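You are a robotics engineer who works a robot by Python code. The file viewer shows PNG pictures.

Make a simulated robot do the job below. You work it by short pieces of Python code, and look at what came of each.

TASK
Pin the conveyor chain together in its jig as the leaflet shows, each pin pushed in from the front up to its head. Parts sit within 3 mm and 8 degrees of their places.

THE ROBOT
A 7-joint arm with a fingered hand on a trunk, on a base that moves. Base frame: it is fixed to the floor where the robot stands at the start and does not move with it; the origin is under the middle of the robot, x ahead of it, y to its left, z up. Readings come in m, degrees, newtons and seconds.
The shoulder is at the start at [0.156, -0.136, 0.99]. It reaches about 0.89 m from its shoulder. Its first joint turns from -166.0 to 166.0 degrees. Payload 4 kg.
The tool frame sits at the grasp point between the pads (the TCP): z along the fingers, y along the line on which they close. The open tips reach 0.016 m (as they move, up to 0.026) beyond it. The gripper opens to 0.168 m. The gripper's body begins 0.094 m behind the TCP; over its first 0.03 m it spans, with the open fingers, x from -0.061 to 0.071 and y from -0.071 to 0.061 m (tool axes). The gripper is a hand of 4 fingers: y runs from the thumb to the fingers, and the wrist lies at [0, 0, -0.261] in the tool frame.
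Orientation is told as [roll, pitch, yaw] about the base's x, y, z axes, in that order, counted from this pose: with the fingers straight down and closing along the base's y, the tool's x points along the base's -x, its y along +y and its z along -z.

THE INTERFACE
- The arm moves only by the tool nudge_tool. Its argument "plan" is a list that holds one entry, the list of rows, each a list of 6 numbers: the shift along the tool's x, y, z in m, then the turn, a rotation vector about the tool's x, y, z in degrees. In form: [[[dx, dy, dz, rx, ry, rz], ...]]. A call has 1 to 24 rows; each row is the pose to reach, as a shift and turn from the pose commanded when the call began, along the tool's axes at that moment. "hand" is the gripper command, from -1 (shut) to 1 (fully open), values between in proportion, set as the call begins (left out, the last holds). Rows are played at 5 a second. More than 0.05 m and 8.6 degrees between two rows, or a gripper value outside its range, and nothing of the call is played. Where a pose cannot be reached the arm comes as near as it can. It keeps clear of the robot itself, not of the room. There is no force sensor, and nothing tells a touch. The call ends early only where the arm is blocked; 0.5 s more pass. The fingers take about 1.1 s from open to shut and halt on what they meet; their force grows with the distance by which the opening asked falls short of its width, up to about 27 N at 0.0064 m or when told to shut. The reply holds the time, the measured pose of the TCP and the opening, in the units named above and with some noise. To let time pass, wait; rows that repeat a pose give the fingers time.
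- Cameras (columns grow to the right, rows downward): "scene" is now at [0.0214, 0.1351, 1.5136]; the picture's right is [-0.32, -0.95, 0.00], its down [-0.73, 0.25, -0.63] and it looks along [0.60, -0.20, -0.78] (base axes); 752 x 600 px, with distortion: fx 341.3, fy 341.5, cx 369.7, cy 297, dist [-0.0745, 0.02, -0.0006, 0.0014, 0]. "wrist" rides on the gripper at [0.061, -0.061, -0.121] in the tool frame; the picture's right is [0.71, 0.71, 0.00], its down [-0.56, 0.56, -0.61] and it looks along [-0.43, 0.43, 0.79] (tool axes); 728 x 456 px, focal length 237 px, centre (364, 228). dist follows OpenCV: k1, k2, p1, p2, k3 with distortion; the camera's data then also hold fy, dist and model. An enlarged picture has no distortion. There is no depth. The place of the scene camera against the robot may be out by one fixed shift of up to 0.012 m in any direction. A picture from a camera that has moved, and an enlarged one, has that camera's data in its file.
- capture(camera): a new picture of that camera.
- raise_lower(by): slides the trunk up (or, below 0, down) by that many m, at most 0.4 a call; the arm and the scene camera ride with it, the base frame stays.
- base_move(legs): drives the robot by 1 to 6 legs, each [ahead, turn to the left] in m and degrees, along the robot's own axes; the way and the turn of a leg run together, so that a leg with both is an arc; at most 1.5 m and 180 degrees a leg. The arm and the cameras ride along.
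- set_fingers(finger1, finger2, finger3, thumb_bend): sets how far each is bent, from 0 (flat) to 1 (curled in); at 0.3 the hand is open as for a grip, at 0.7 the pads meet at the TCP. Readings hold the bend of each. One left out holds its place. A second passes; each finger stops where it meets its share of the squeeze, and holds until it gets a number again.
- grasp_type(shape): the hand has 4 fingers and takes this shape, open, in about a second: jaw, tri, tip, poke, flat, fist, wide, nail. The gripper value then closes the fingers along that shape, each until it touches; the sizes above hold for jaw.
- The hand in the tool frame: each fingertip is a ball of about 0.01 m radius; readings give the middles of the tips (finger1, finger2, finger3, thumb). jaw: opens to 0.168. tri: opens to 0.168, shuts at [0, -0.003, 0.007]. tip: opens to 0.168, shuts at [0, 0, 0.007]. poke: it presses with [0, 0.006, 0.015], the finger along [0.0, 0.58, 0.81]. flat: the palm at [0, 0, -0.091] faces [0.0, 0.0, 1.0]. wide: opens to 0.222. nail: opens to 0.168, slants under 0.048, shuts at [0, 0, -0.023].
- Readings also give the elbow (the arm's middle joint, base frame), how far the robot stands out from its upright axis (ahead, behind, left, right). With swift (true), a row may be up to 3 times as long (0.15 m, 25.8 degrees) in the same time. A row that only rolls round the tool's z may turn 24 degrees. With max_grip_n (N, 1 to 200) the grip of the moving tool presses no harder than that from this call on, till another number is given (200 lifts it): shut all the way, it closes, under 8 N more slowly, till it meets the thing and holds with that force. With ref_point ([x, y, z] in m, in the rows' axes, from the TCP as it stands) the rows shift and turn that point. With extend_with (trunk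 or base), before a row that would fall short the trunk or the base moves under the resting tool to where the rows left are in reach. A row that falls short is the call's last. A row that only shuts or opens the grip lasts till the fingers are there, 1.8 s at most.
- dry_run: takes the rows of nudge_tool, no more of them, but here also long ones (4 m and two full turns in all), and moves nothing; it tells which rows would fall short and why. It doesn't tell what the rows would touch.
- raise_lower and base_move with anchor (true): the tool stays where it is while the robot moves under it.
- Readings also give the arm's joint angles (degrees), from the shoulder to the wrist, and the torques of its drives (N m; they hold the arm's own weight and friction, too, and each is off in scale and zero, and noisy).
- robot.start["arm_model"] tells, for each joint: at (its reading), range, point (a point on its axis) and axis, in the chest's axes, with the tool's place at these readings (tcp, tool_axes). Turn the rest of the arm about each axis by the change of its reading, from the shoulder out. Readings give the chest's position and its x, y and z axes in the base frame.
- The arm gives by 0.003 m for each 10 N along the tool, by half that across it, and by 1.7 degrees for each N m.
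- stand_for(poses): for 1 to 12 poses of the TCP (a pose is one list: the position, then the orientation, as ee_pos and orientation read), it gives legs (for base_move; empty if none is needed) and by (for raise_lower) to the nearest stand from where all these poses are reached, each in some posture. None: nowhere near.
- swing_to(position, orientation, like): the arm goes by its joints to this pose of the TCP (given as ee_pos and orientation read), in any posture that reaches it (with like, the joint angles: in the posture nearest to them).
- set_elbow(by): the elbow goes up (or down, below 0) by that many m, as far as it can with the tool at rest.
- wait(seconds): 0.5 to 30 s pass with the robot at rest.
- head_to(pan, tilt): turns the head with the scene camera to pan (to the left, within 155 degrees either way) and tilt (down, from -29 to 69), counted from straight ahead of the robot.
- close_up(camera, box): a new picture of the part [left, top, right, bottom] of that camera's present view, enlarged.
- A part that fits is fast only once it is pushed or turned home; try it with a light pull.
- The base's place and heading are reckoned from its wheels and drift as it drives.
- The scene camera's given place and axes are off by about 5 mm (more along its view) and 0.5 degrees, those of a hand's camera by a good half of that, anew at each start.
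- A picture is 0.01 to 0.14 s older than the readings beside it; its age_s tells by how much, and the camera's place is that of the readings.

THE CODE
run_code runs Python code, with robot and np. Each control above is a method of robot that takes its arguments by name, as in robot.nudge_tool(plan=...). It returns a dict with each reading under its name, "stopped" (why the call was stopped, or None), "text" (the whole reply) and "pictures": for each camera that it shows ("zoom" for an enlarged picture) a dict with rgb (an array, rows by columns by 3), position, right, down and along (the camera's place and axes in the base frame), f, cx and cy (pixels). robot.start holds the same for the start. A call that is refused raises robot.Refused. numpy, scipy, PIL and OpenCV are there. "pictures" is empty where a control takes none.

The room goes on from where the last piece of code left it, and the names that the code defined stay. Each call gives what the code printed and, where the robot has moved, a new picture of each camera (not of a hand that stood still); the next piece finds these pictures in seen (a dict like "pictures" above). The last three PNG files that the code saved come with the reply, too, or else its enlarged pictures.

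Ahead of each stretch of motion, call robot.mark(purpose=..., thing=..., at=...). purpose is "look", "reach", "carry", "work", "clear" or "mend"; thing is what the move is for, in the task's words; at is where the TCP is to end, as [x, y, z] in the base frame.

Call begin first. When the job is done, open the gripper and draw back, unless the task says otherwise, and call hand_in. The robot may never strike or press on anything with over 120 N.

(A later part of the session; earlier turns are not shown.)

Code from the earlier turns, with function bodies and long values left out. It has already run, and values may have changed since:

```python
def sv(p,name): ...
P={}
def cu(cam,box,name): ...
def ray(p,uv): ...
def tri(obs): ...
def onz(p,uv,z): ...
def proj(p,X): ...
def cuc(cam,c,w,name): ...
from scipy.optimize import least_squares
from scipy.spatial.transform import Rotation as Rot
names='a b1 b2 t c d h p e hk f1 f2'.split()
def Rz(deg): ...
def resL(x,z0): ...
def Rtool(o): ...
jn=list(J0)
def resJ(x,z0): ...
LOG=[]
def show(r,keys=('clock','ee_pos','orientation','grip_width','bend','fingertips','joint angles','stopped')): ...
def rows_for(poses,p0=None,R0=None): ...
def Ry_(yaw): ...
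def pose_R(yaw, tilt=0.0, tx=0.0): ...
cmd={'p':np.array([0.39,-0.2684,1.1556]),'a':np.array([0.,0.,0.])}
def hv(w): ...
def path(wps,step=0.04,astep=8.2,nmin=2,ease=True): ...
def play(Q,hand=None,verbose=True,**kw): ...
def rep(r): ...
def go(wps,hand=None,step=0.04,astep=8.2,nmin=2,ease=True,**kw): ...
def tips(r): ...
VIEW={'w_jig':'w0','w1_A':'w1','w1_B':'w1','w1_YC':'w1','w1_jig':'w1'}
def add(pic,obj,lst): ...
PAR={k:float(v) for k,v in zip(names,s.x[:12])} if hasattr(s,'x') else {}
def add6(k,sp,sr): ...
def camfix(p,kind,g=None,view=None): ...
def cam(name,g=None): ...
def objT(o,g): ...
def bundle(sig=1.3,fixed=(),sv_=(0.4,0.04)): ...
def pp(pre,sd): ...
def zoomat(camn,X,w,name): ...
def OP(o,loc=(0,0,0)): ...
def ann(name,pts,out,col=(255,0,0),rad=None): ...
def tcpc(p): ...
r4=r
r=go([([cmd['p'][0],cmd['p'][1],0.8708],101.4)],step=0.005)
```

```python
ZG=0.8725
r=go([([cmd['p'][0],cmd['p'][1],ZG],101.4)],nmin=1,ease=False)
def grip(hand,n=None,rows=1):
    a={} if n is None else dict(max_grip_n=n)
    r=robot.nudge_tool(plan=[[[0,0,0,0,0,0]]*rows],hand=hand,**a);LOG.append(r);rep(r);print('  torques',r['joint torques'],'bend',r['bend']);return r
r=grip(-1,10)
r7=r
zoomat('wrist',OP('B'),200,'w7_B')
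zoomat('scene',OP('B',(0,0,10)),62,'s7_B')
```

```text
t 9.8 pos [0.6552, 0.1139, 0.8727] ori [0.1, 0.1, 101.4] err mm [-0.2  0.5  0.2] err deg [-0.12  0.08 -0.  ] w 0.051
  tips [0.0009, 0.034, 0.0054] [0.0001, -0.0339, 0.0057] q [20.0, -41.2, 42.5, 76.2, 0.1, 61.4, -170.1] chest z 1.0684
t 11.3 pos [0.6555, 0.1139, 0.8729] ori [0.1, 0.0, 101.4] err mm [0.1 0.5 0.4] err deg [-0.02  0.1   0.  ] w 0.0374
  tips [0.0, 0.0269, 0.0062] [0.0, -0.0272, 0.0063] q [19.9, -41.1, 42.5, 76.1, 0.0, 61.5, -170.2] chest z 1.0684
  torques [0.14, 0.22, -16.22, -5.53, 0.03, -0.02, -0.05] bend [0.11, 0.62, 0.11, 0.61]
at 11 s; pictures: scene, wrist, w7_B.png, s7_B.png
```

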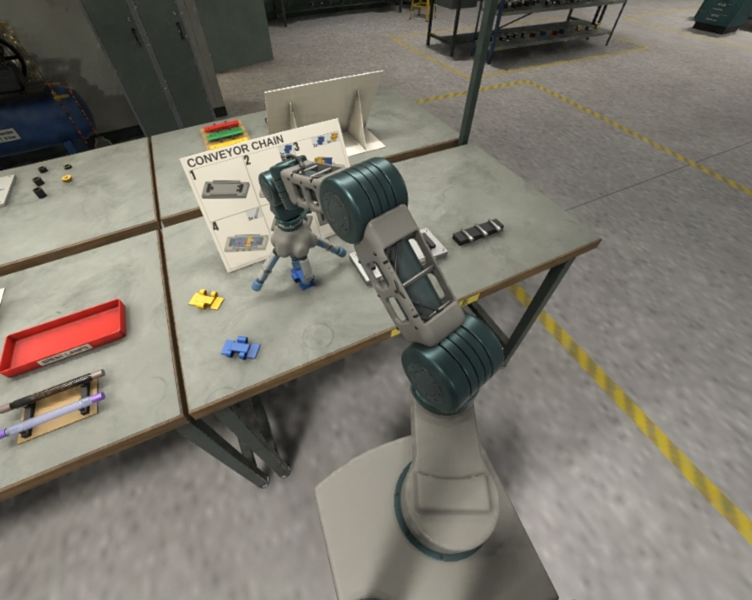

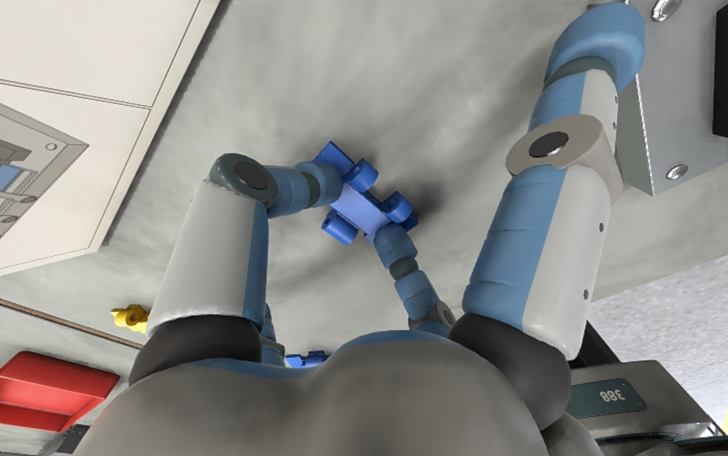

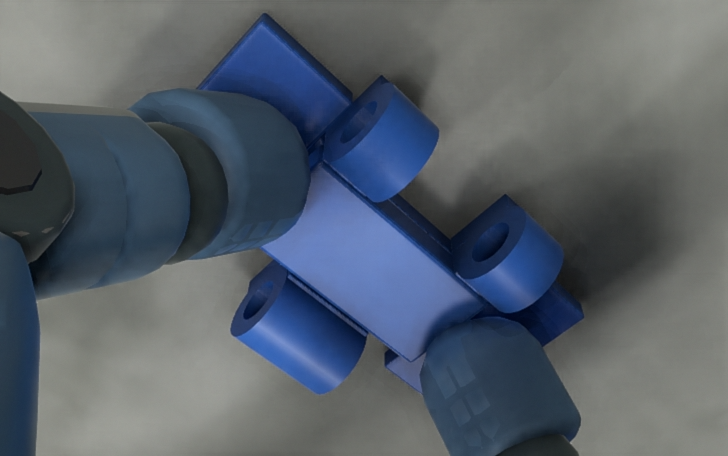

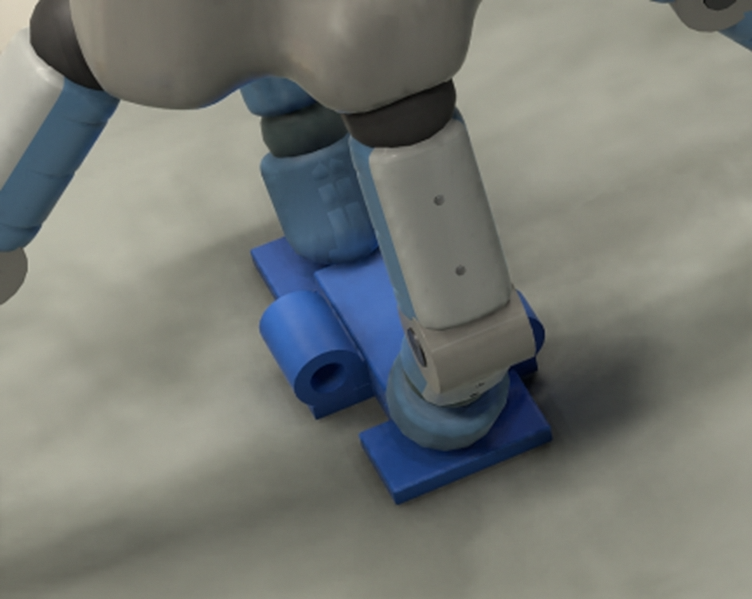

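```python
print(r7['fingertips'])
J1=OP('J',(-56.8,0,0));print(J1)
robot.mark(purpose='carry',thing='first blue link',at=[float(J1[0]),float(J1[1]),0.893])
r=go([([cmd['p'][0]-0.001,cmd['p'][1],0.905],101.4)],step=0.012)
r8=r
cu('wrist',[262,135,462,260],'w8_B')
zoomat('scene',OP('B',(0,0,35)),62,'s8_B')
```

```text
[[0.1174, -0.0005, -0.0079], [0.0, 0.0269, 0.0062], [-0.1175, 0.0, -0.0067], [0.0, -0.0272, 0.0063]]
[ 0.6359 -0.0976  0.8734]
t 12.8 pos [0.6552, 0.1144, 0.9045] ori [0.1, 0.0, 101.4] err mm [ 0.8  1.  -0.5] err deg [-0.02  0.1   0.  ] w 0.0134
  tips [-0.0004, 0.0159, 0.0058] [-0.0002, -0.0157, 0.0068] q [19.3, -40.4, 39.4, 74.8, 0.0, 66.0, -170.3] chest z 1.0684
at 13 s; pictures: scene, wrist, w8_B.png, s8_B.png
```

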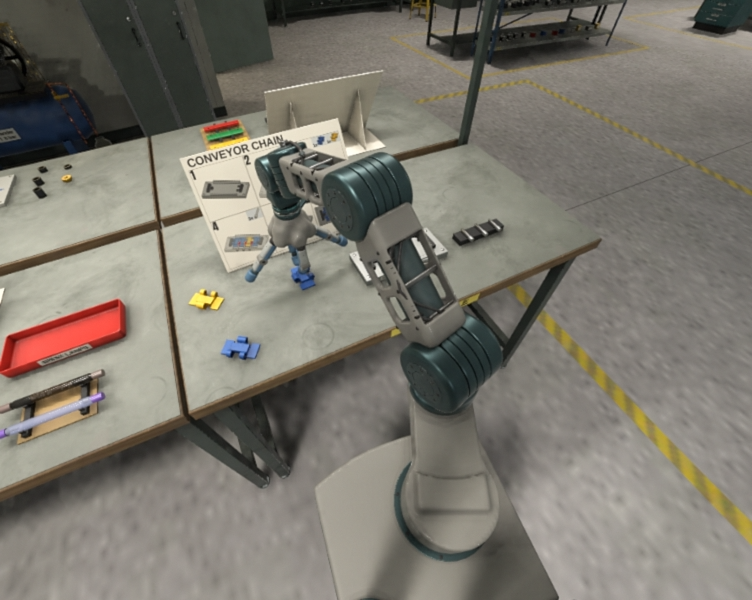

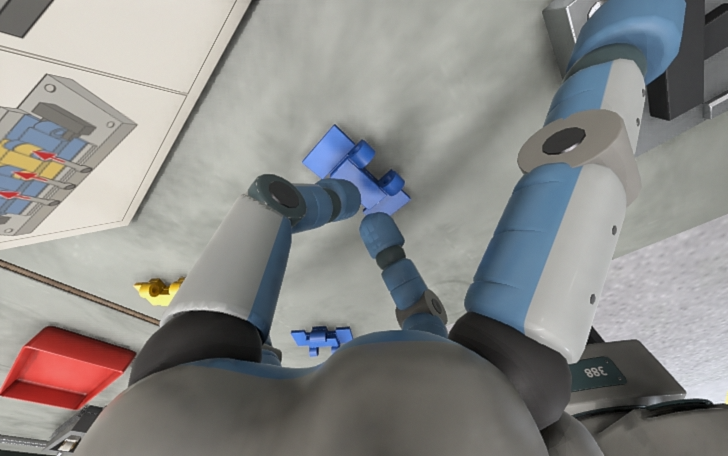

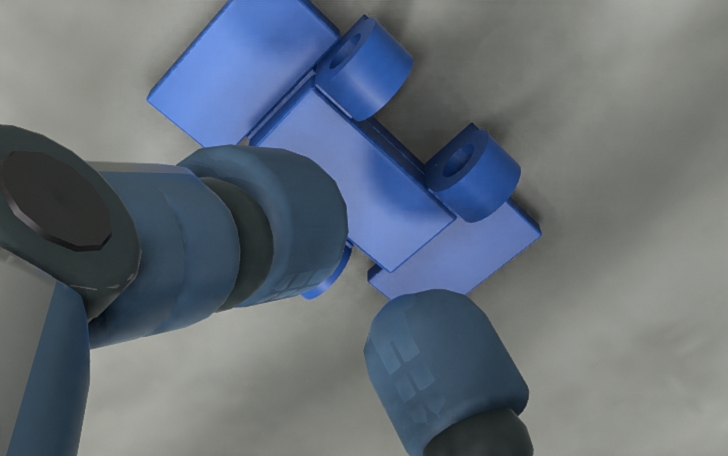

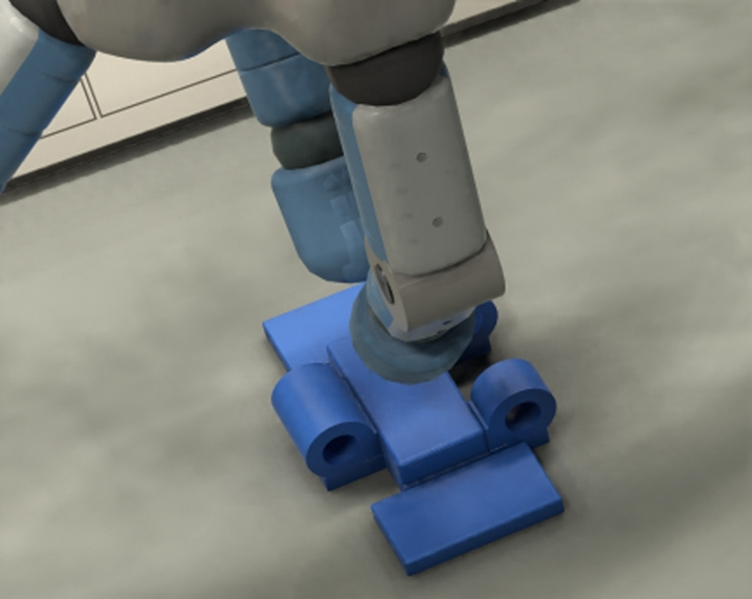

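```python
VIEW['w8_B']='w8'
def newobj(k,x,y,th):
    PAR[k+'_x'],PAR[k+'_y'],PAR[k+'_th']=float(x),float(y),float(th)
newobj('B2',655,113,101)
add('w8_B','B2',[((147,98),'a,-b2,t'),((341,38),'-a,-b1,t'),((541,235),'-a,b2,t'),((368,279),'a,b1,t'),((313,86),'-c,-d,h'),((455,218),'-c,d,h'),((390,272),'c,d,h'),((346,56),'-p/2,-f2,hk'),((459,161),'-p/2,f1,hk')])
add('s8_B','B2',[((372,504),'a,b1,t'),((525,443),'-a,b1,t'),((565,497),'-a,b2,t'),((407,563),'a,b2,t'),((263,323),'a,-b2,t'),((339,449),'p/2,e,hk'),((523,416),'-p/2,f2,hk')])
PAR['z0']=852.0
sd=bundle(fixed=('z0',),sv_=(0.6,0.05))
for pre in ['z0','S_','W_','w8_','J_','B_','B2_']: pp(pre,sd)
print({k:round(PAR[k],1) for k in names+jn})
print(cmd, tcpc(P['w8_B'])[0])
```

```text
rms 1.17 worst [('s_C', '-c,-d,h', array([-0.2,  7. ])), ('w1_jig', 's1,-sw,sh', array([ 1. , -5.9])), ('w1_YC', '-p/2,-f1,hk', array([ 2.6, -3.6])), ('s_B', '-c,d,h', array([-4.2,  0.7])), ('s_C', '-c,d,h', array([-2.5,  3.1]))]
z0 z0=852.00(0.00)
S_ S_0=1.19(1.88) S_1=-6.94(1.07) S_2=-3.27(2.62) S_3=-0.30(0.06) S_4=-0.48(0.16) S_5=-0.26(0.20)
W_ W_0=3.65(1.49) W_1=-0.17(0.89) W_2=1.78(1.39) W_3=-0.08(0.05) W_4=0.25(0.16) W_5=0.07(0.20)
w8_ w8_0=-0.92(0.47) w8_1=-0.67(0.44) w8_2=0.57(0.51) w8_3=-0.00(0.05) w8_4=0.02(0.05) w8_5=0.03(0.05)
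J_ J_x=644.31(1.38) J_y=-153.96(1.47) J_th=-82.15(0.25)
B_ B_x=657.43(1.11) B_y=113.46(1.36) B_th=101.40(0.26)
B2_ B2_x=655.15(1.11) B2_y=113.18(1.36) B2_th=101.57(0.29)
{'a': 18.1, 'b1': 21.8, 'b2': 40.9, 't': 4.1, 'c': 9.8, 'd': 20.6, 'h': 11.2, 'p': 38.0, 'e': 10.1, 'hk': 11.8, 'f1': 10.7, 'f2': 20.9, 'Lp': 124.1, 'vb': 55.2, 'vf': -55.5, 'T': 19.9, 'su': 113.7, 'sb': 43.8, 'sf': -43.8, 'ru': 75.6, 'r1': 41.4, 'r2': 45.4, 'r3': 53.5, 'rh': 13.7, 's1': 85.3, 's2': 99.6, 'sw': 29.3, 'sh': 11.3, 'pl': 69.4, 'pw': 8.6, 'ph': 7.5, 'pr': 69.3, 'g1': 12.4, 'g2': 20.2, 'qu': 75.8, 'q1': -42.6, 'q2': -51.8, 'qh': 3.7}
{'p': array([0.6544, 0.1134, 0.905 ]), 'a': array([101.4,   0. ,   0. ]), 'R': array([[ 0.1977, -0.9803,  0.    ],
       [-0.9803, -0.1977,  0.    ],
       [ 0.    ,  0.    , -1.    ]])} [0.6567 0.1145 0.9041]
at 13 s; pictures: none, as the robot has not moved
```

```python
ZB=0.8662  # height of the tips' middles when they are just over a wing on the table
def tcp_for(C,yaw,tilt=0,tx=0): return np.array(C)-pose_R(yaw,tilt,tx)@[0,0,0.0065]
C=OP('B2',(-18.3,0,0));C[2]=ZB
a=(101.5,4.0)
T=tcp_for(C,*a);print(T)
robot.mark(purpose='mend',thing='first blue link',at=T.tolist())
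Q=np.vstack([np.r_[cmd['p']+(T+[0,0,0.026]-cmd['p'])*f,101.5,4*f,0] for f in (0.35,0.75,1)]+[np.r_[T+[0,0,dz],101.5,4,0] for dz in (0.018,0.010,0.004,0.001,0)])
r=play(Q,hand=hv(0.050));r9=r
print(r['joint torques'],r['fingertips'])
zoomat('wrist',T,200,'w9_B')
zoomat('scene',T,62,'s9_B')
```

```text
[0.6587 0.0957 0.8727]
t 17.6 pos [0.6609, 0.0959, 0.8731] ori [-0.1, 3.7, 101.3] err mm [2.2 0.2 0.4] err deg [ 0.31 -0.04 -0.19] w 0.0504
  tips [0.0, 0.0339, 0.0063] [0.0009, -0.0343, 0.0068] q [37.9, -55.2, 77.8, 10.5, -63.0, 94.3, -111.1] chest z 1.0681
[-0.52, 0.45, -19.19, -5.05, 0.12, -0.05, -0.08] [[0.1241, 0.0003, -0.0117], [0.0, 0.0339, 0.0063], [-0.1236, 0.0006, -0.013], [0.0009, -0.0343, 0.0068]]
at 18 s; pictures: scene, wrist, w9_B.png, s9_B.png
```

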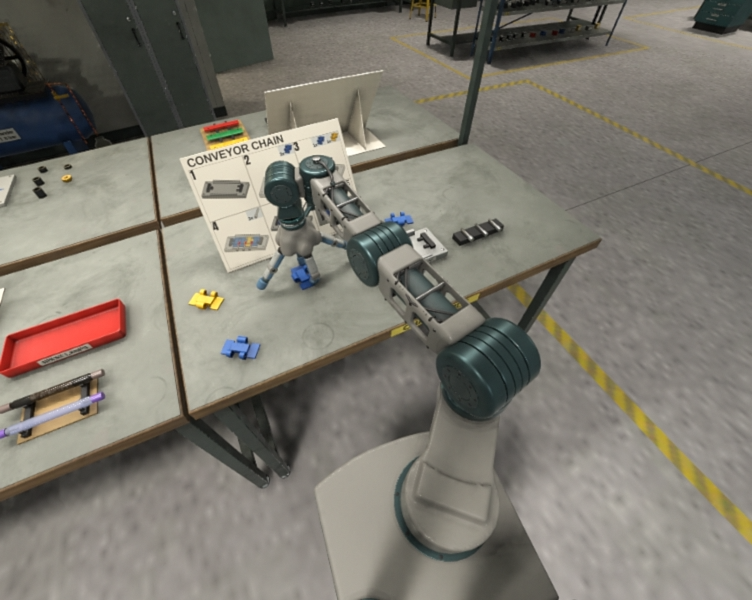

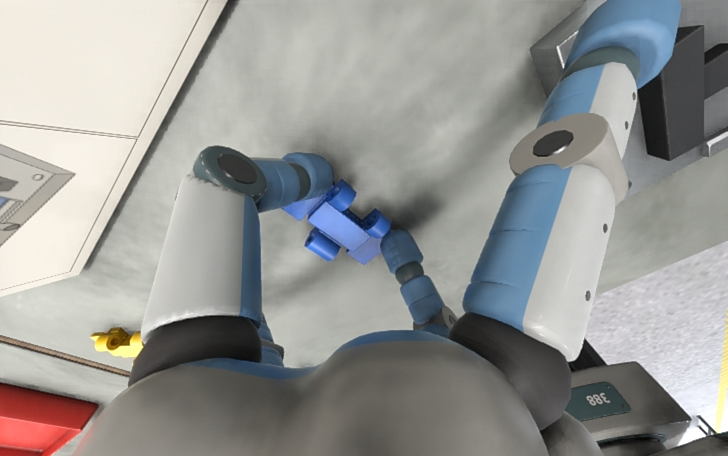

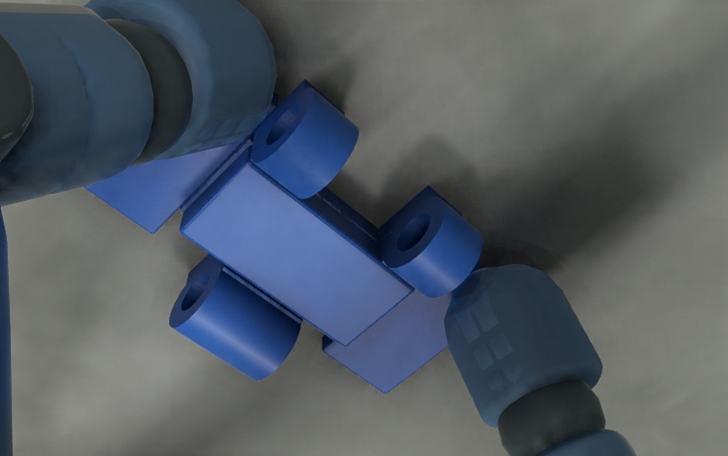

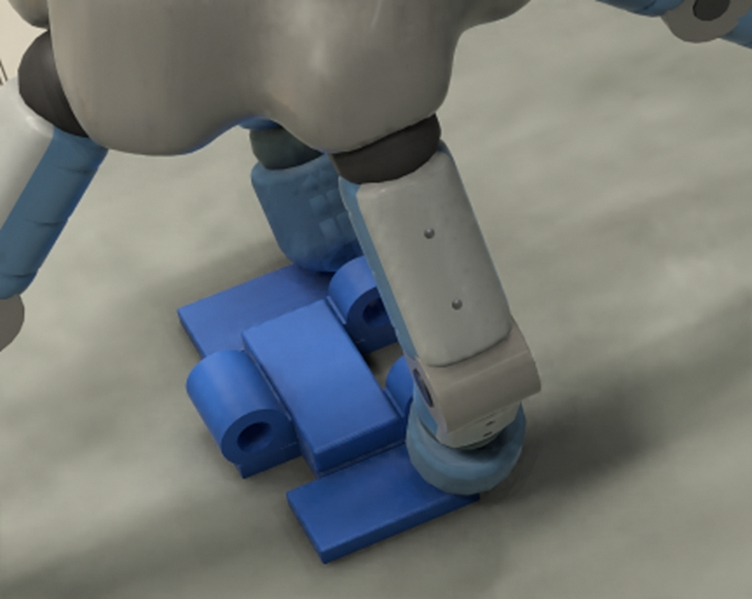

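```python
def fit6(pairs,R0,t0,free=(0,1,2,3,4,5)):
    # pairs: list of (picname, [(uv,expr)]) ; returns the pose in the base frame
    def T(x):
        e=np.zeros(6);e[list(free)]=x
        return Rot.from_rotvec(e[3:],degrees=True).as_matrix()@R0,t0+e[:3]/1000
    cams={n:cam(n) for n,_ in pairs}
    def res(x):
        R,t=T(x);return np.concatenate([proj(cams[n],R@np.array(eval(s,{},PAR),float)/1000+t)[0]-uv for n,l in pairs for uv,s in l])
    so=least_squares(res,np.zeros(len(free)),loss='soft_l1',f_scale=2);print('  fit rms',so.fun.std().round(2))
    return T(so.x)
def intool(name,R,t):
    tp,Rt=tcpc(P[name]);return Rt.T@R,Rt.T@(t-tp)
def linkrep(name,R,t):
    Rl,tl=intool(name,R,t);F=np.diag([-1,1,-1.])
    print('  link in tool: origin',(tl*1000).round(1),'twin axis',((Rl@[-19,0,PAR['hk']])+tl*1000).round(1),'rot',Rot.from_matrix(Rl@F).as_rotvec(degrees=True).round(1))
    return Rl,tl
l9=[((153,233),'a,-b1,t'),((386,393),'a,b2,t'),((323,350),'a,b1,t'),((249,162),'-c,-d,h'),((414,291),'-c,d,h'),((346,346),'c,d,h'),((181,229),'c,-d,h'),((282,127),'-p/2,-f2,hk'),((413,232),'-p/2,f1,hk'),((193,297),'p/2,-e,hk')]
R,t=fit6([('w9_B',l9)],*objT('B2',PAR));print(t);linkrep('w9_B',R,t)
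R,t=fit6([('w9_B',l9)],*objT('B2',PAR),free=(0,1,2,5));print(t);linkrep('w9_B',R,t)
print(r9['elbow'])
```

```text
fit rms 1.08
[0.655  0.1125 0.8527]
  link in tool: origin [-19.8   2.1  19.7] twin axis [-0.   1.9  9.2] rot [-0.2 -3.8 -0.5]
  fit rms 1.08
[0.655  0.1125 0.8527]
  link in tool: origin [-19.8   2.1  19.7] twin axis [-0.   1.9  9.2] rot [-0.2 -3.9 -0.5]
[0.4428, -0.024, 1.0949]
at 18 s; pictures: none, as the robot has not moved
```

```python
r=grip(-1,10)
cu('wrist',[245,150,445,275],'w10_B')
robot.mark(purpose='carry',thing='first blue link',at=[0.634,-0.079,0.893])
r=go([(cmd['p']+[-0.001,0,0.03],(101.5,4))],step=0.012);r11=r
cu('wrist',[245,150,445,275],'w11_B')
zoomat('scene',cmd['p'],62,'s11_B')
```

```text
t 18.3 pos [0.6607, 0.0961, 0.8738] ori [-0.2, 3.7, 101.3] err mm [2.  0.4 1.1] err deg [ 0.33 -0.14 -0.19] w 0.0371
  tips [-0.0002, 0.0293, 0.0064] [-0.0001, -0.0272, 0.0072] q [37.9, -55.3, 77.8, 10.5, -63.0, 94.3, -111.1] chest z 1.0681
  torques [-0.16, 0.28, -18.31, -4.36, 0.06, 0.1, -0.07] bend [0.05, 0.6, 0.05, 0.62]
t 19.6 pos [0.6596, 0.0971, 0.9022] ori [-0.1, 3.7, 101.3] err mm [ 1.9  1.4 -0.5] err deg [ 0.31 -0.04 -0.19] w 0.0408
  tips [-0.0004, 0.0279, 0.0056] [-0.0004, -0.0266, 0.0065] q [37.0, -54.3, 71.3, 17.0, -62.2, 94.3, -112.0] chest z 1.068
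at 20 s; pictures: scene, wrist, w10_B.png, w11_B.png, s11_B.png
```

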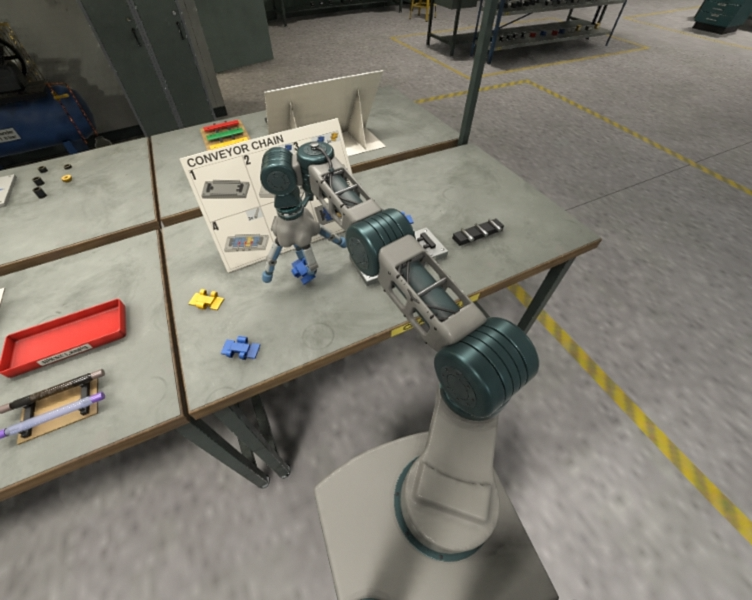

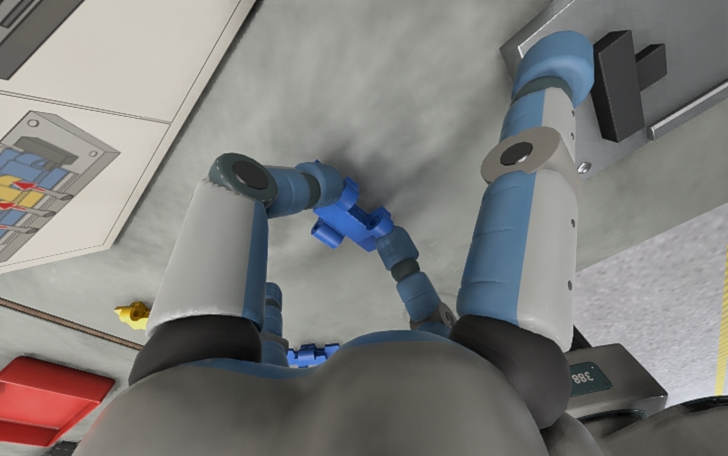

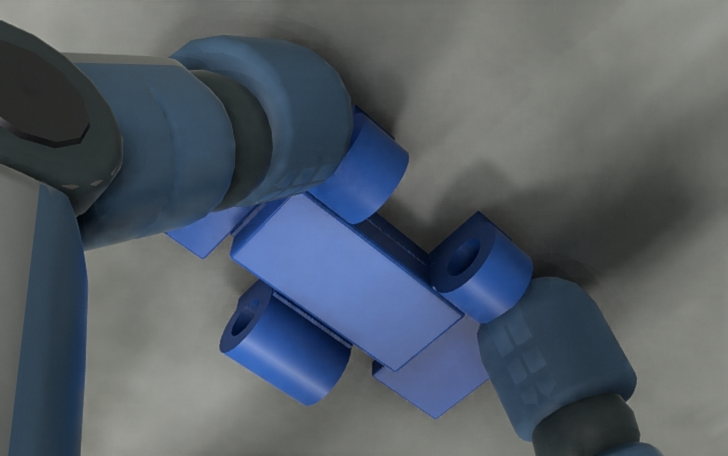

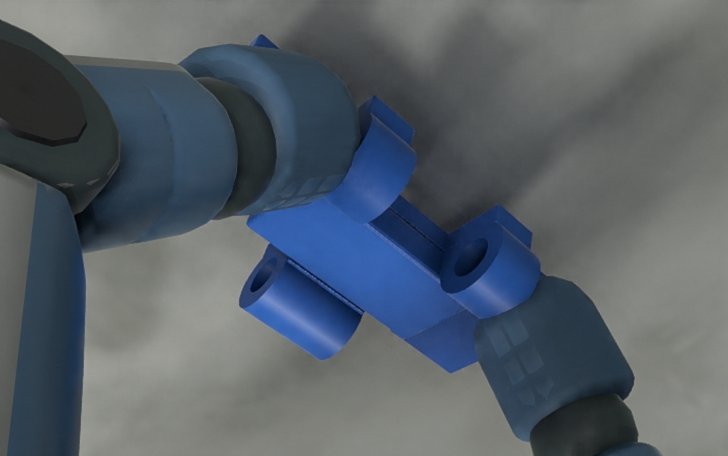

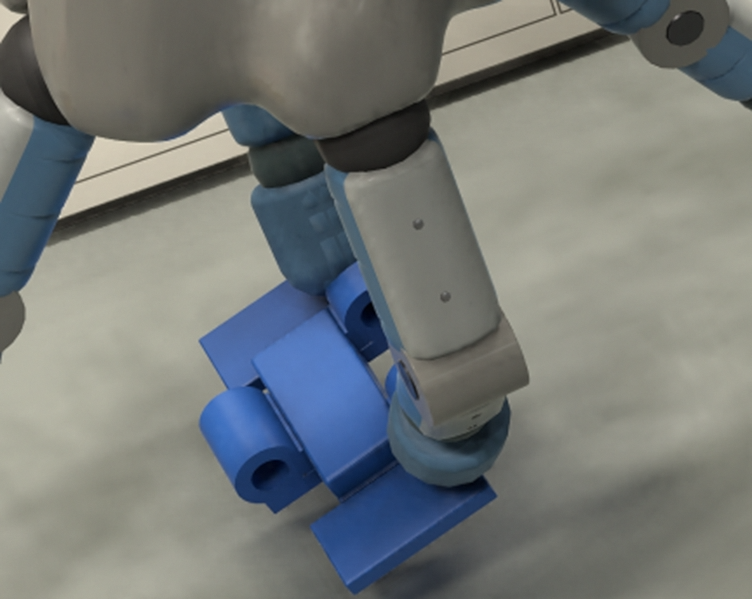

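```python
print(r11['text'])
l11=[((451,373),'a,b2,t'),((404,338),'a,b1,t'),((247,224),'c,-d,h'),((391,331),'c,d,h'),((470,257),'-p/2,f1,hk'),((262,275),'p/2,-e,hk'),((261,35),'-a,-b2,0')]
s11=[((199,341),'a,-b2,t'),((286,280),'-a,-b2,t'),((252,360),'c,-d,h'),((327,308),'-c,-d,h'),((310,526),'a,b1,t'),((349,586),'a,b2,t'),((355,594),'a,b2,0'),((496,495),'-a,b2,0'),((269,474),'p/2,e,hk')]
R0,t0=objT('B2',PAR)
R,t=fit6([('w11_B',l11),('s11_B',s11)],R0,t0+[0,0,0.025]);print(t);linkrep('w11_B',R,t)
```

```text
clock: 19.6
ee_pos: [0.6596, 0.0971, 0.9022]
orientation: [-0.1, 3.7, 101.3]
grip_width: 0.0408
shape: tip
bend: [0.18, 0.61, 0.22, 0.61]
fingertips: [[0.1081, 0.0005, -0.0002], [-0.0004, 0.0279, 0.0056], [-0.1048, 0.0003, 0.0028], [-0.0004, -0.0266, 0.0065]]
joint angles: [37.0, -54.3, 71.3, 17.0, -62.2, 94.3, -112.0]
joint torques: [0.01, 0.24, -19.55, -5.66, 0.05, 0.07, 0.0]
elbow: [0.4406, -0.0228, 1.1193]
joints allow a turn about the tool's z of: [320.0, -70.0]
trunk travel left (down, up): [-0.554, 0.036]
robot x, y, heading: [0.0005, 0.0001, -0.2]
stands out: [0.753, 0.255, 0.267, 0.267]
chest position: [-0.0002, 0.0013, 1.068]
chest axes: [[1.0, 0.0, -0.0001], [0.0, 1.0, -0.0001], [0.0001, 0.0001, 1.0]]
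head pan, tilt: [-18.8, 50.9]
  fit rms 11.26
[0.6546 0.1072 0.8765]
  link in tool: origin [-14.3   2.5  24.7] twin axis [1.2 2.3 8.6] rot [ 0.1 14.2 -0.5]
at 20 s; pictures: none, as the robot has not moved
```

```python
cu('wrist',[245,150,445,275],'w12_B')
cu('wrist',[0,0,728,456],'w12')
zoomat('scene',cmd['p'],110,'s12_B')
d=robot.dry_run(plan=[[[0,0,0,0,0,0]]]);print(d['text'])
c=cam('w11_B')
for uv,s in l11: print(s,(proj(c,R@np.array(eval(s,{},PAR),float)/1000+t)[0]-uv).round(0))
c=cam('s11_B')
for uv,s in s11: print(s,(proj(c,R@np.array(eval(s,{},PAR),float)/1000+t)[0]-uv).round(0))
```

```text
every row is in reach
fingertips at the last pose, as now bent (base frame): [[0.68, -0.009, 0.91], [0.63, 0.09, 0.896], [0.638, 0.198, 0.893], [0.685, 0.101, 0.896]]
a,b2,t [-2.  1.]
a,b1,t [-16.  -7.]
c,-d,h [-3.  1.]
c,d,h [12.  8.]
-p/2,f1,hk [-3.  1.]
p/2,-e,hk [-2.  2.]
-a,-b2,0 [-2. -1.]
a,-b2,t [1. 2.]
-a,-b2,t [ 51. -30.]
c,-d,h [1. 1.]
-c,-d,h [1. 2.]
a,b1,t [ 2. -0.]
a,b2,t [-1. -2.]
a,b2,0 [1. 0.]
-a,b2,0 [3. 2.]
p/2,e,hk [2. 0.]
at 20 s; pictures: scene, wrist, w12_B.png, w12.png, s12_B.png
```

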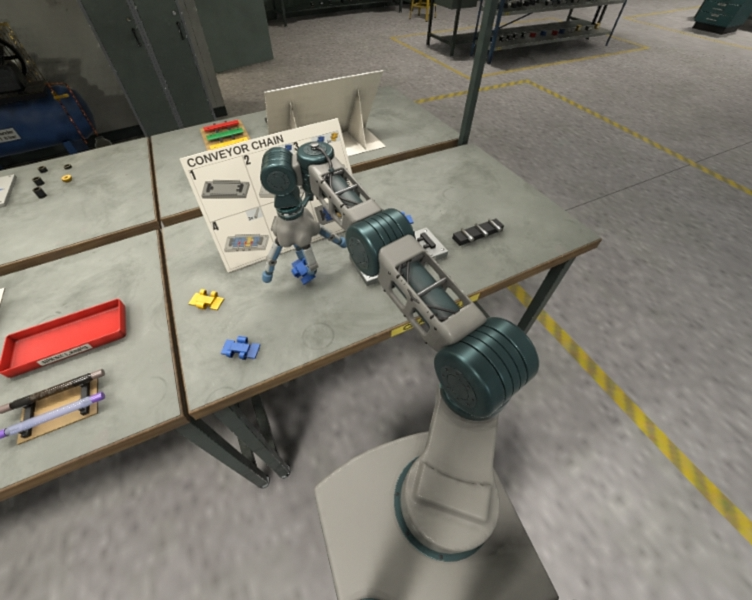

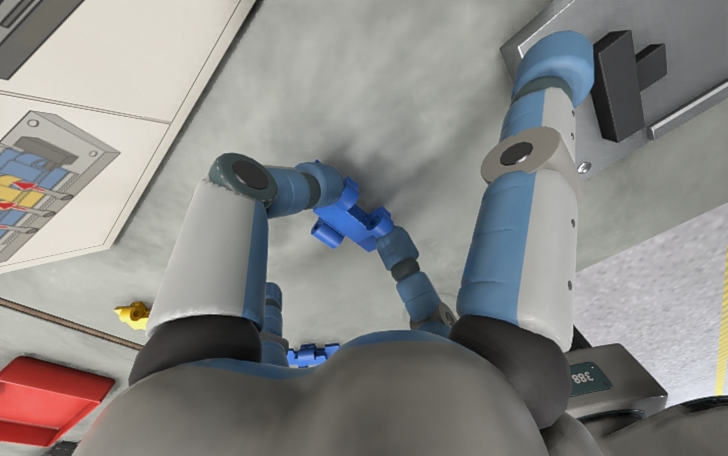

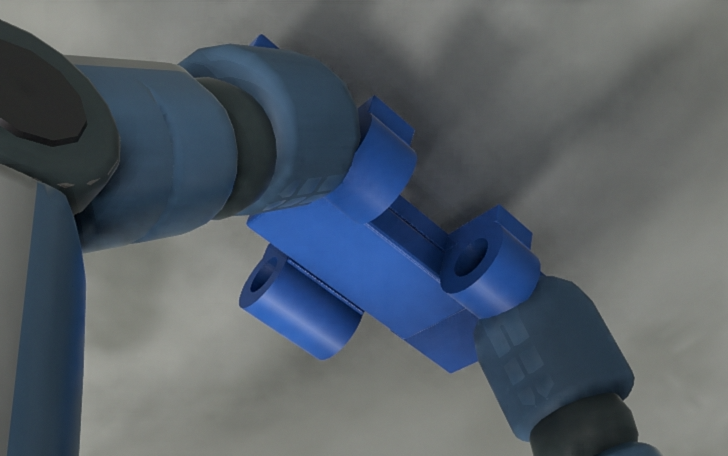

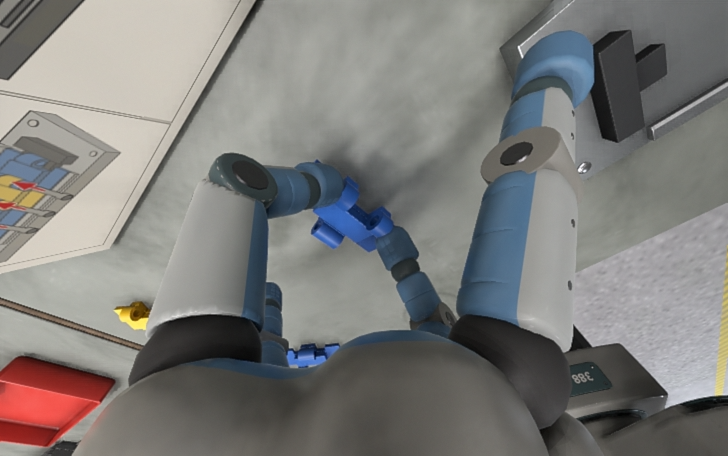

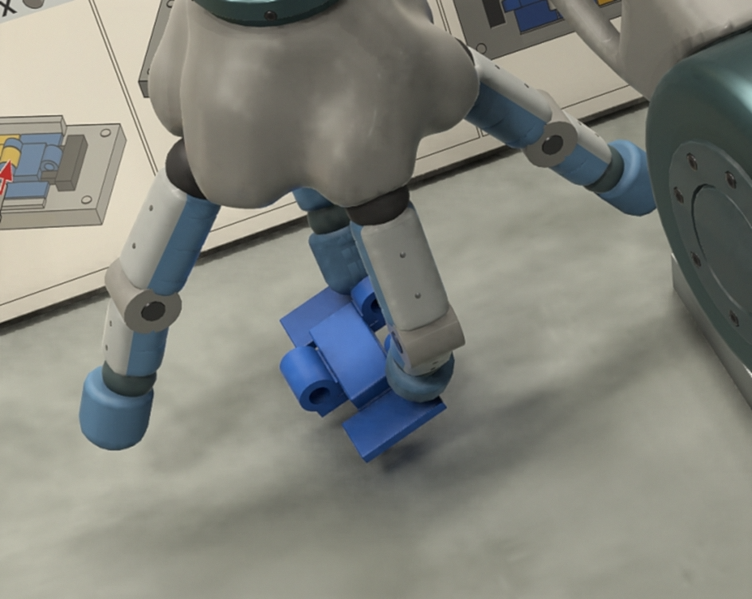

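```python
r=robot.set_fingers(finger1=0,finger3=0);LOG.append(r);rep(r);print(r['bend'],r['fingertips'])
cu('wrist',[245,150,445,275],'w13_B')
zoomat('scene',cmd['p'],110,'s13_B')
```

```text
t 20.5 pos [0.6596, 0.097, 0.9021] ori [-0.1, 3.7, 101.3] err mm [ 1.9  1.3 -0.6] err deg [ 0.31 -0.04 -0.19] w 0.1061
  tips [0.0011, 0.0278, 0.0058] [-0.0004, -0.0266, 0.0065] q [37.1, -54.4, 71.4, 16.9, -62.3, 94.3, -111.9] chest z 1.068
[0.11, 0.61, 0.14, 0.61] [[0.1163, 0.0006, -0.0071], [0.0011, 0.0278, 0.0058], [-0.1136, -0.0004, -0.0041], [-0.0004, -0.0266, 0.0065]]
at 21 s; pictures: scene, wrist, w13_B.png, s13_B.png
```

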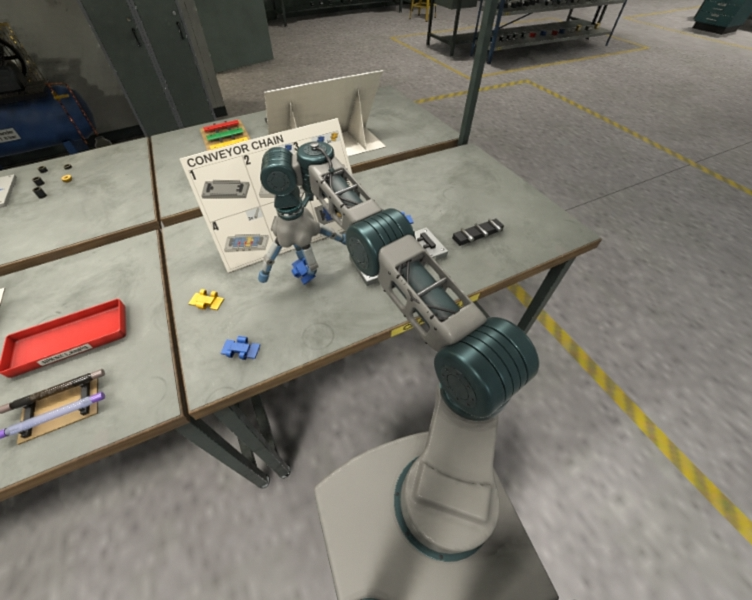

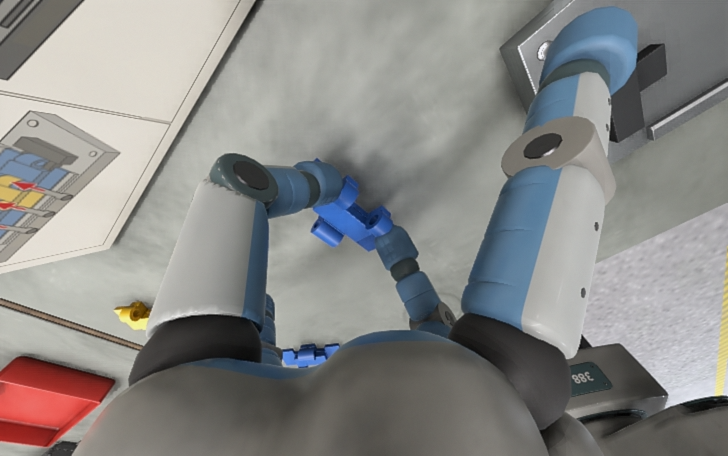

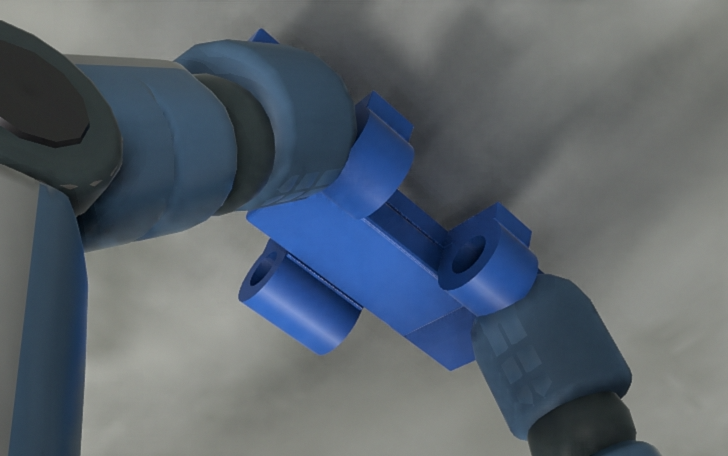

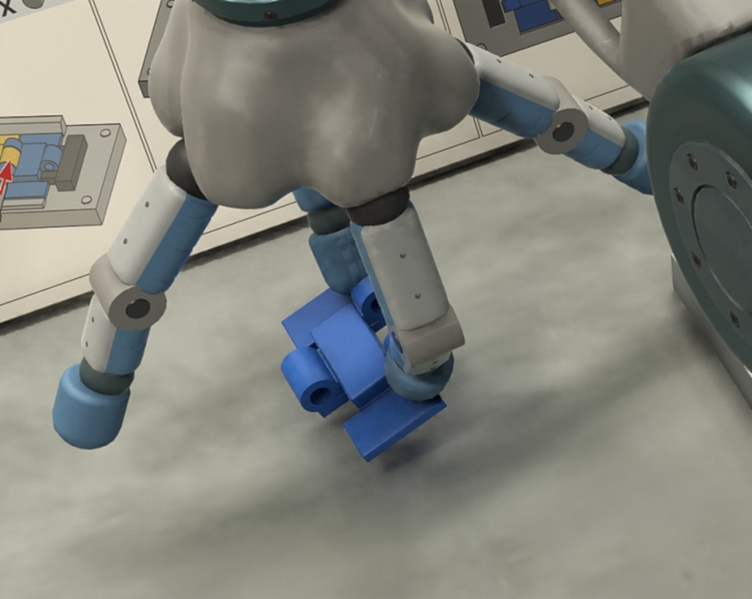

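```python
C=OP('J',(-75.5,0,0));C[2]=0.916
a=(-82.15,-8.0)
T=tcp_for(C,*a);print(T)
Q=path([([0.648,0.075,0.945],(78,4)),([0.615,0.0,0.96],(10,0)),([0.628,-0.066,0.948],(-58,-5.5)),(T,a)],astep=8.3)
print(len(Q),np.abs(np.diff(Q[:,3])).max())
d=robot.dry_run(plan=[rows_for([(x[:3],pose_R(*x[3:])) for x in Q[:24]])]);print(d['text'])
if len(Q)<=24:
    r=play(Q);r14=r;print(r['bend'],r['fingertips'])
    cu('wrist',[215,100,495,275],'w14')
    zoomat('scene',cmd['p']-[0,0,0.03],100,'s14')
```

```text
[ 0.6339 -0.0783  0.9224]
24 8.129709275937827
would fall short: row 23, 24 (row 23: joint 5, 7 at its end (1 is at the shoulder); short by 0.003 m and 115.0 degrees; another posture of the arm reaches the last pose; with extend_with the robot looks for a place from which the rows are in reach)
fingertips at the last pose, as now bent (base frame): [[0.619, 0.038, 0.913], [0.663, -0.075, 0.916], [0.65, -0.189, 0.944], [0.608, -0.082, 0.916]]
t 25.8 pos [0.6351, -0.0774, 0.9216] ori [-0.2, -8.2, -82.2] err mm [ 1.2  0.9 -0.8] err deg [-0.23  0.17 -0.08] w 0.1069
  tips [0.0011, 0.0278, 0.0058] [-0.0004, -0.0266, 0.0065] q [69.4, -76.6, 76.1, 4.8, -41.9, 102.3, 40.6] chest z 1.0733
[0.1, 0.61, 0.12, 0.61] [[0.1171, -0.0002, -0.0073], [0.0011, 0.0278, 0.0058], [-0.1153, 0.0002, -0.0072], [-0.0004, -0.0266, 0.0065]]
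at 26 s; pictures: scene, wrist, w14.png, s14.png
```

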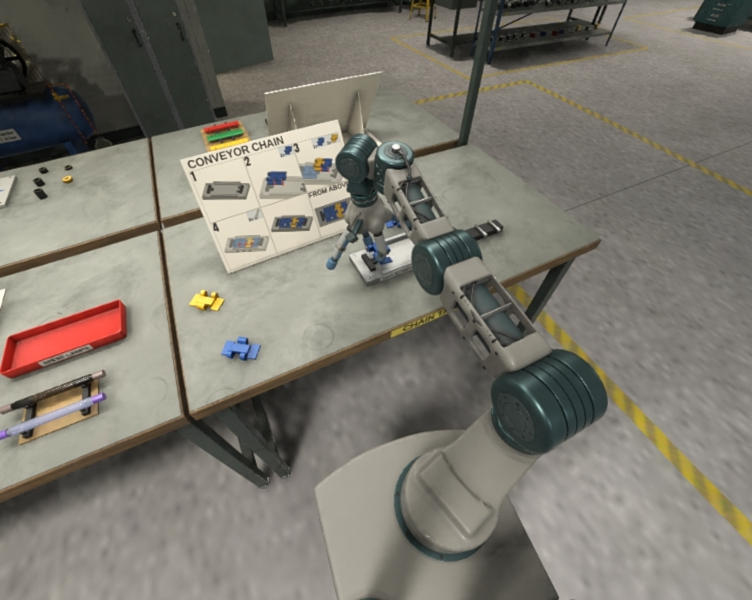

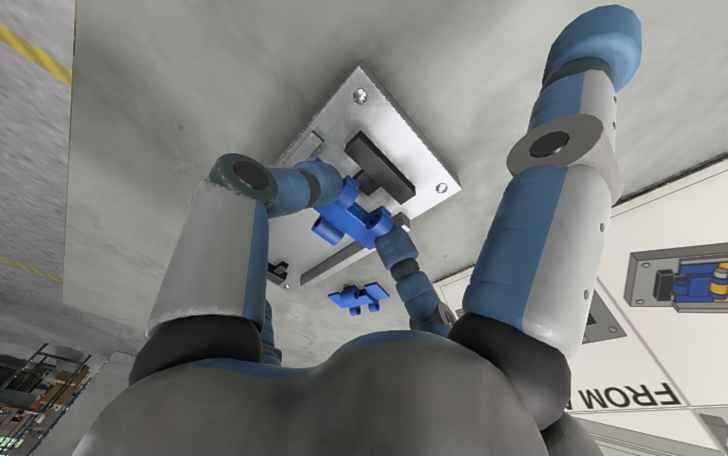

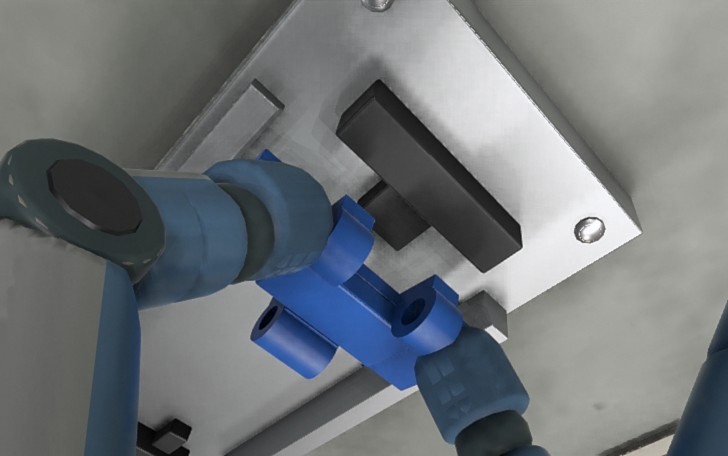

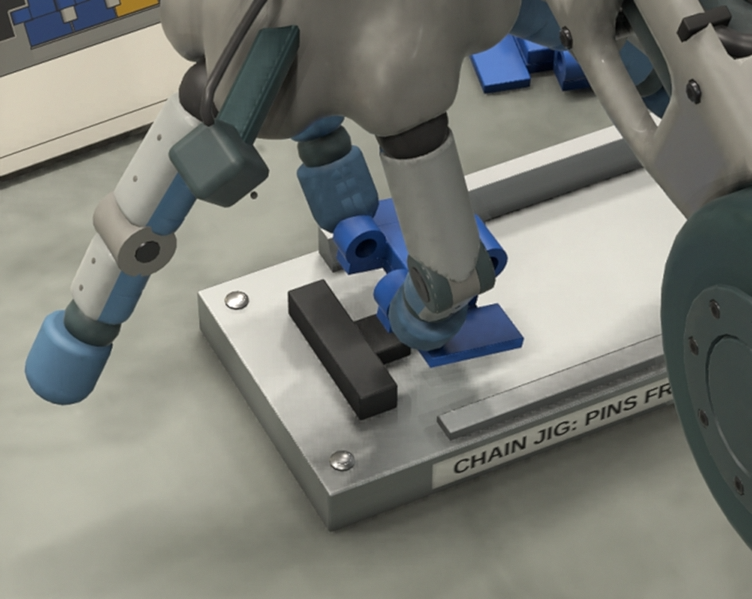

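```python
cu('wrist',[290,155,430,243],'w14_L')
cu('wrist',[290,50,480,169],'w14_J')
zoomat('scene',cmd['p']-[0,0.012,0.03],56,'s14_L')
for k in ('w14','w14_L','w14_J'): VIEW[k]='w14'
```

```text
at 26 s; pictures: w14_L.png, w14_J.png, s14_L.png
```

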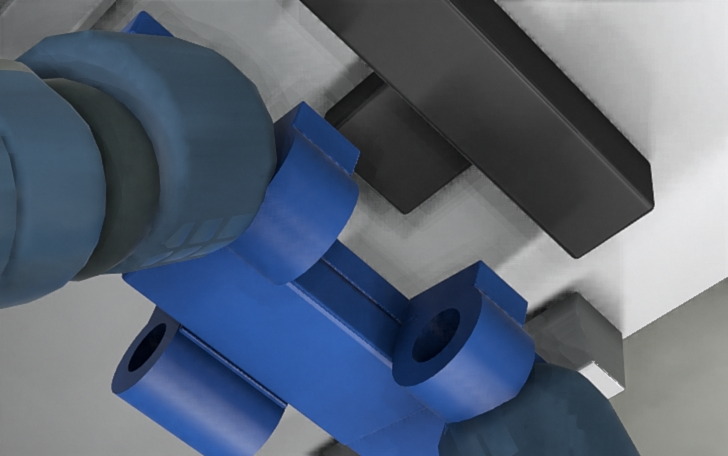

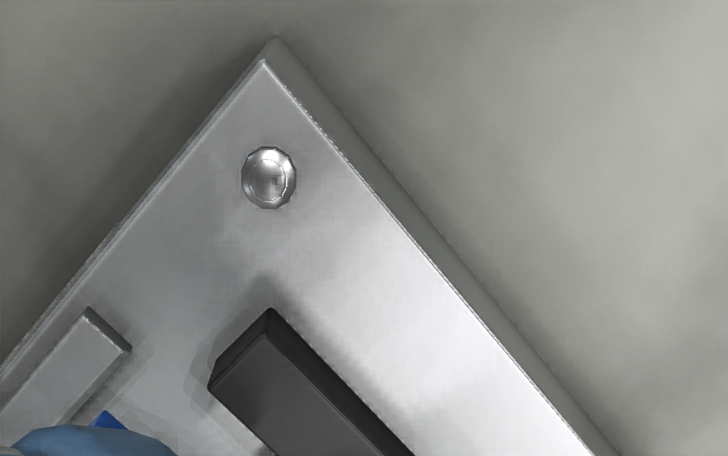

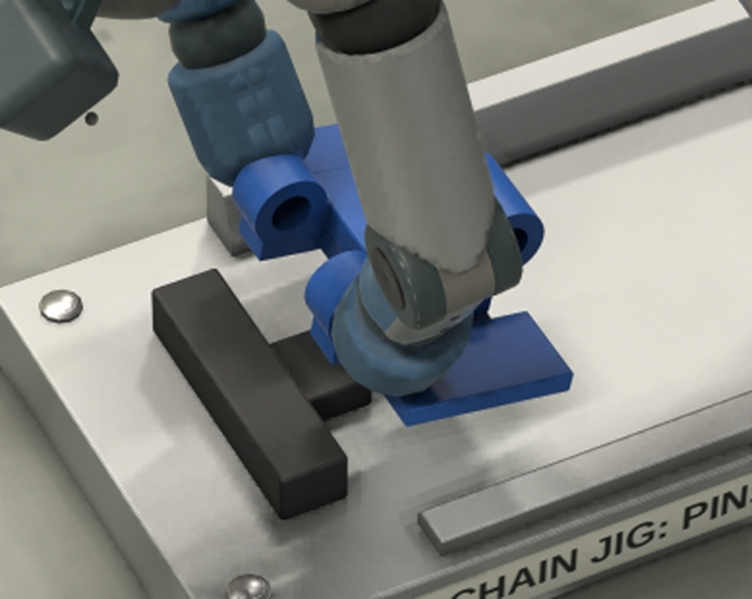

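```python
VIEW['s14_L']='s14'
add('w14_J','J',[((264,61),'-Lp,vf,0'),((277,35),'-Lp,vf,-T'),((268,177),'-su,sf,1'),((84,317),'-qu,q2,qh'),((127,351),'-qu,q1,qh'),((264,333),'-s2,-sw,sh'),((272,308),'-s2,-sw,0'),((208,388),'-s1,-sw,sh')])
add('w14_L','J',[((654,207),'-s2,sw,sh'),((577,259),'-s1,sw,sh'),((405,214),'-pl,pw,ph'),((625,389),'-ru,r3,rh'),((594,362),'-ru,r2,rh'),((578,292),'-ru,r1,0')])
add('w14','J',[((641,232),'-Lp,vb,0'),((589,230),'-su,sb,1')])
add('s14_L','J',[((61,305),'-su,sb,1'),((152,290),'-s2,sw,sh'),((217,269),'-s1,sw,sh'),((347,457),'-s1,-sw,sh'),((280,483),'-s2,-sw,sh'),((420,513),'-qu,q1,qh'),((443,543),'-qu,q2,qh')])
PAR['ft']=24.
add('s_B','B',[((266,405),'ft,e,0'),((537,346),'-ft,f2,0'),((467,234),'-ft,-f1,0')])
add('s_C','C',[((452,461),'-ft,-f2,0'),((276,437),'-ft,f1,0')])
sd=bundle(fixed=('z0',),sv_=(0.6,0.05))
for pre in ['S_','W_','w14_','s14_','J_','A_']: pp(pre,sd)
print({k:round(PAR[k],1) for k in names+jn+['ft']})
def injig(R,t,label=''):
    RJ,tJ=objT('J',PAR);Rl=RJ.T@R;tl=RJ.T@(t-tJ)*1000
    print(label,'in jig: origin',tl.round(2),'twin',(Rl@[-19,0,PAR['hk']]+tl).round(2),'single',(Rl@[19,0,PAR['hk']]+tl).round(2),'rot',Rot.from_matrix(Rl).as_rotvec(degrees=True).round(1))
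    return Rl,tl
wl=[((436,335),'-p/2,f1,hk'),((147,346),'p/2,-e,hk'),((122,279),'c,-d,h'),((143,11),'-a,-b2,0'),((303,101),'-ft,-f2,0'),((360,151),'-ft,-f1,0'),((481,261),'-ft,f1,0'),((528,302),'-ft,f2,0')]
sl=[((291,213),'-p/2,f1,hk'),((527,311),'a,-b1,t'),((573,373),'a,-b2,t'),((571,388),'a,-b2,0'),((406,426),'-a,-b2,0'),((263,260),'-ft,f1,0')]
RJ,tJ=objT('J',PAR)
for prs in ([('w14_L',wl),('w14',[((401,389),'a,b2,t')])],[('w14_L',wl),('w14',[((401,389),'a,b2,t')]),('s14_L',sl)]):
    R,t=fit6(prs,RJ,OP('J',(-57,0,28)));injig(R,t);linkrep('w14_L',R,t)
```

```text
rms 1.18 worst [('s_C', '-c,-d,h', array([-0.3,  7.1])), ('w1_jig', 's1,-sw,sh', array([ 1.4, -6.1])), ('w1_YC', '-p/2,-f1,hk', array([ 2.6, -3.9])), ('s_B', '-c,d,h', array([-4.4,  0.6])), ('s_C', '-c,d,h', array([-2.6,  3.1]))]
S_ S_0=2.26(1.51) S_1=-8.05(0.89) S_2=-6.65(1.75) S_3=-0.30(0.05) S_4=-0.60(0.09) S_5=-0.41(0.09)
W_ W_0=1.41(0.46) W_1=-0.14(0.42) W_2=0.23(0.60) W_3=-0.09(0.05) W_4=0.36(0.08) W_5=-0.08(0.10)
w14_ w14_0=-0.30(0.60) w14_1=-0.04(0.58) w14_2=0.43(0.40) w14_3=-0.00(0.05) w14_4=-0.00(0.05) w14_5=-0.01(0.05)
s14_ s14_0=0.08(0.53) s14_1=-0.20(0.49) s14_2=0.09(0.54) s14_3=-0.02(0.04) s14_4=-0.01(0.03) s14_5=-0.01(0.04)
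J_ J_x=646.72(0.47) J_y=-154.05(0.45) J_th=-81.96(0.12)
A_ A_x=792.14(0.70) A_y=-212.08(0.67) A_th=174.79(0.16)
{'a': 18.2, 'b1': 21.9, 'b2': 41.1, 't': 4.0, 'c': 9.8, 'd': 20.7, 'h': 11.2, 'p': 38.2, 'e': 10.0, 'hk': 11.5, 'f1': 10.9, 'f2': 20.9, 'Lp': 124.7, 'vb': 55.4, 'vf': -55.7, 'T': 19.9, 'su': 114.3, 'sb': 43.9, 'sf': -44.3, 'ru': 76.0, 'r1': 42.0, 'r2': 45.8, 'r3': 53.8, 'rh': 13.7, 's1': 85.7, 's2': 100.0, 'sw': 29.5, 'sh': 11.4, 'pl': 69.8, 'pw': 8.7, 'ph': 7.6, 'pr': 69.7, 'g1': 12.4, 'g2': 20.3, 'qu': 76.2, 'q1': -42.7, 'q2': -51.9, 'qh': 3.7, 'ft': 24.1}
  fit rms 1.27
 in jig: origin [-61.24  -0.83  25.28] twin [-77.82  -0.82  40.07] single [-40.45  -0.78  33.14] rot [-0.1 10.5  0.1]
  link in tool: origin [-13.6   0.1  24.7] twin axis [ 0.7 -0.   7.8] rot [-0.1 18.5 -0.4]
  fit rms 1.3
 in jig: origin [-61.36  -0.92  25.65] twin [-78.06  -0.85  40.31] single [-40.64  -0.88  33.68] rot [-0.3 10.1 -0. ]
  link in tool: origin [-13.6  -0.   24.4] twin axis [ 0.9 -0.1  7.5] rot [ 0.1 18.1 -0.3]
at 26 s; pictures: none, as the robot has not moved
```

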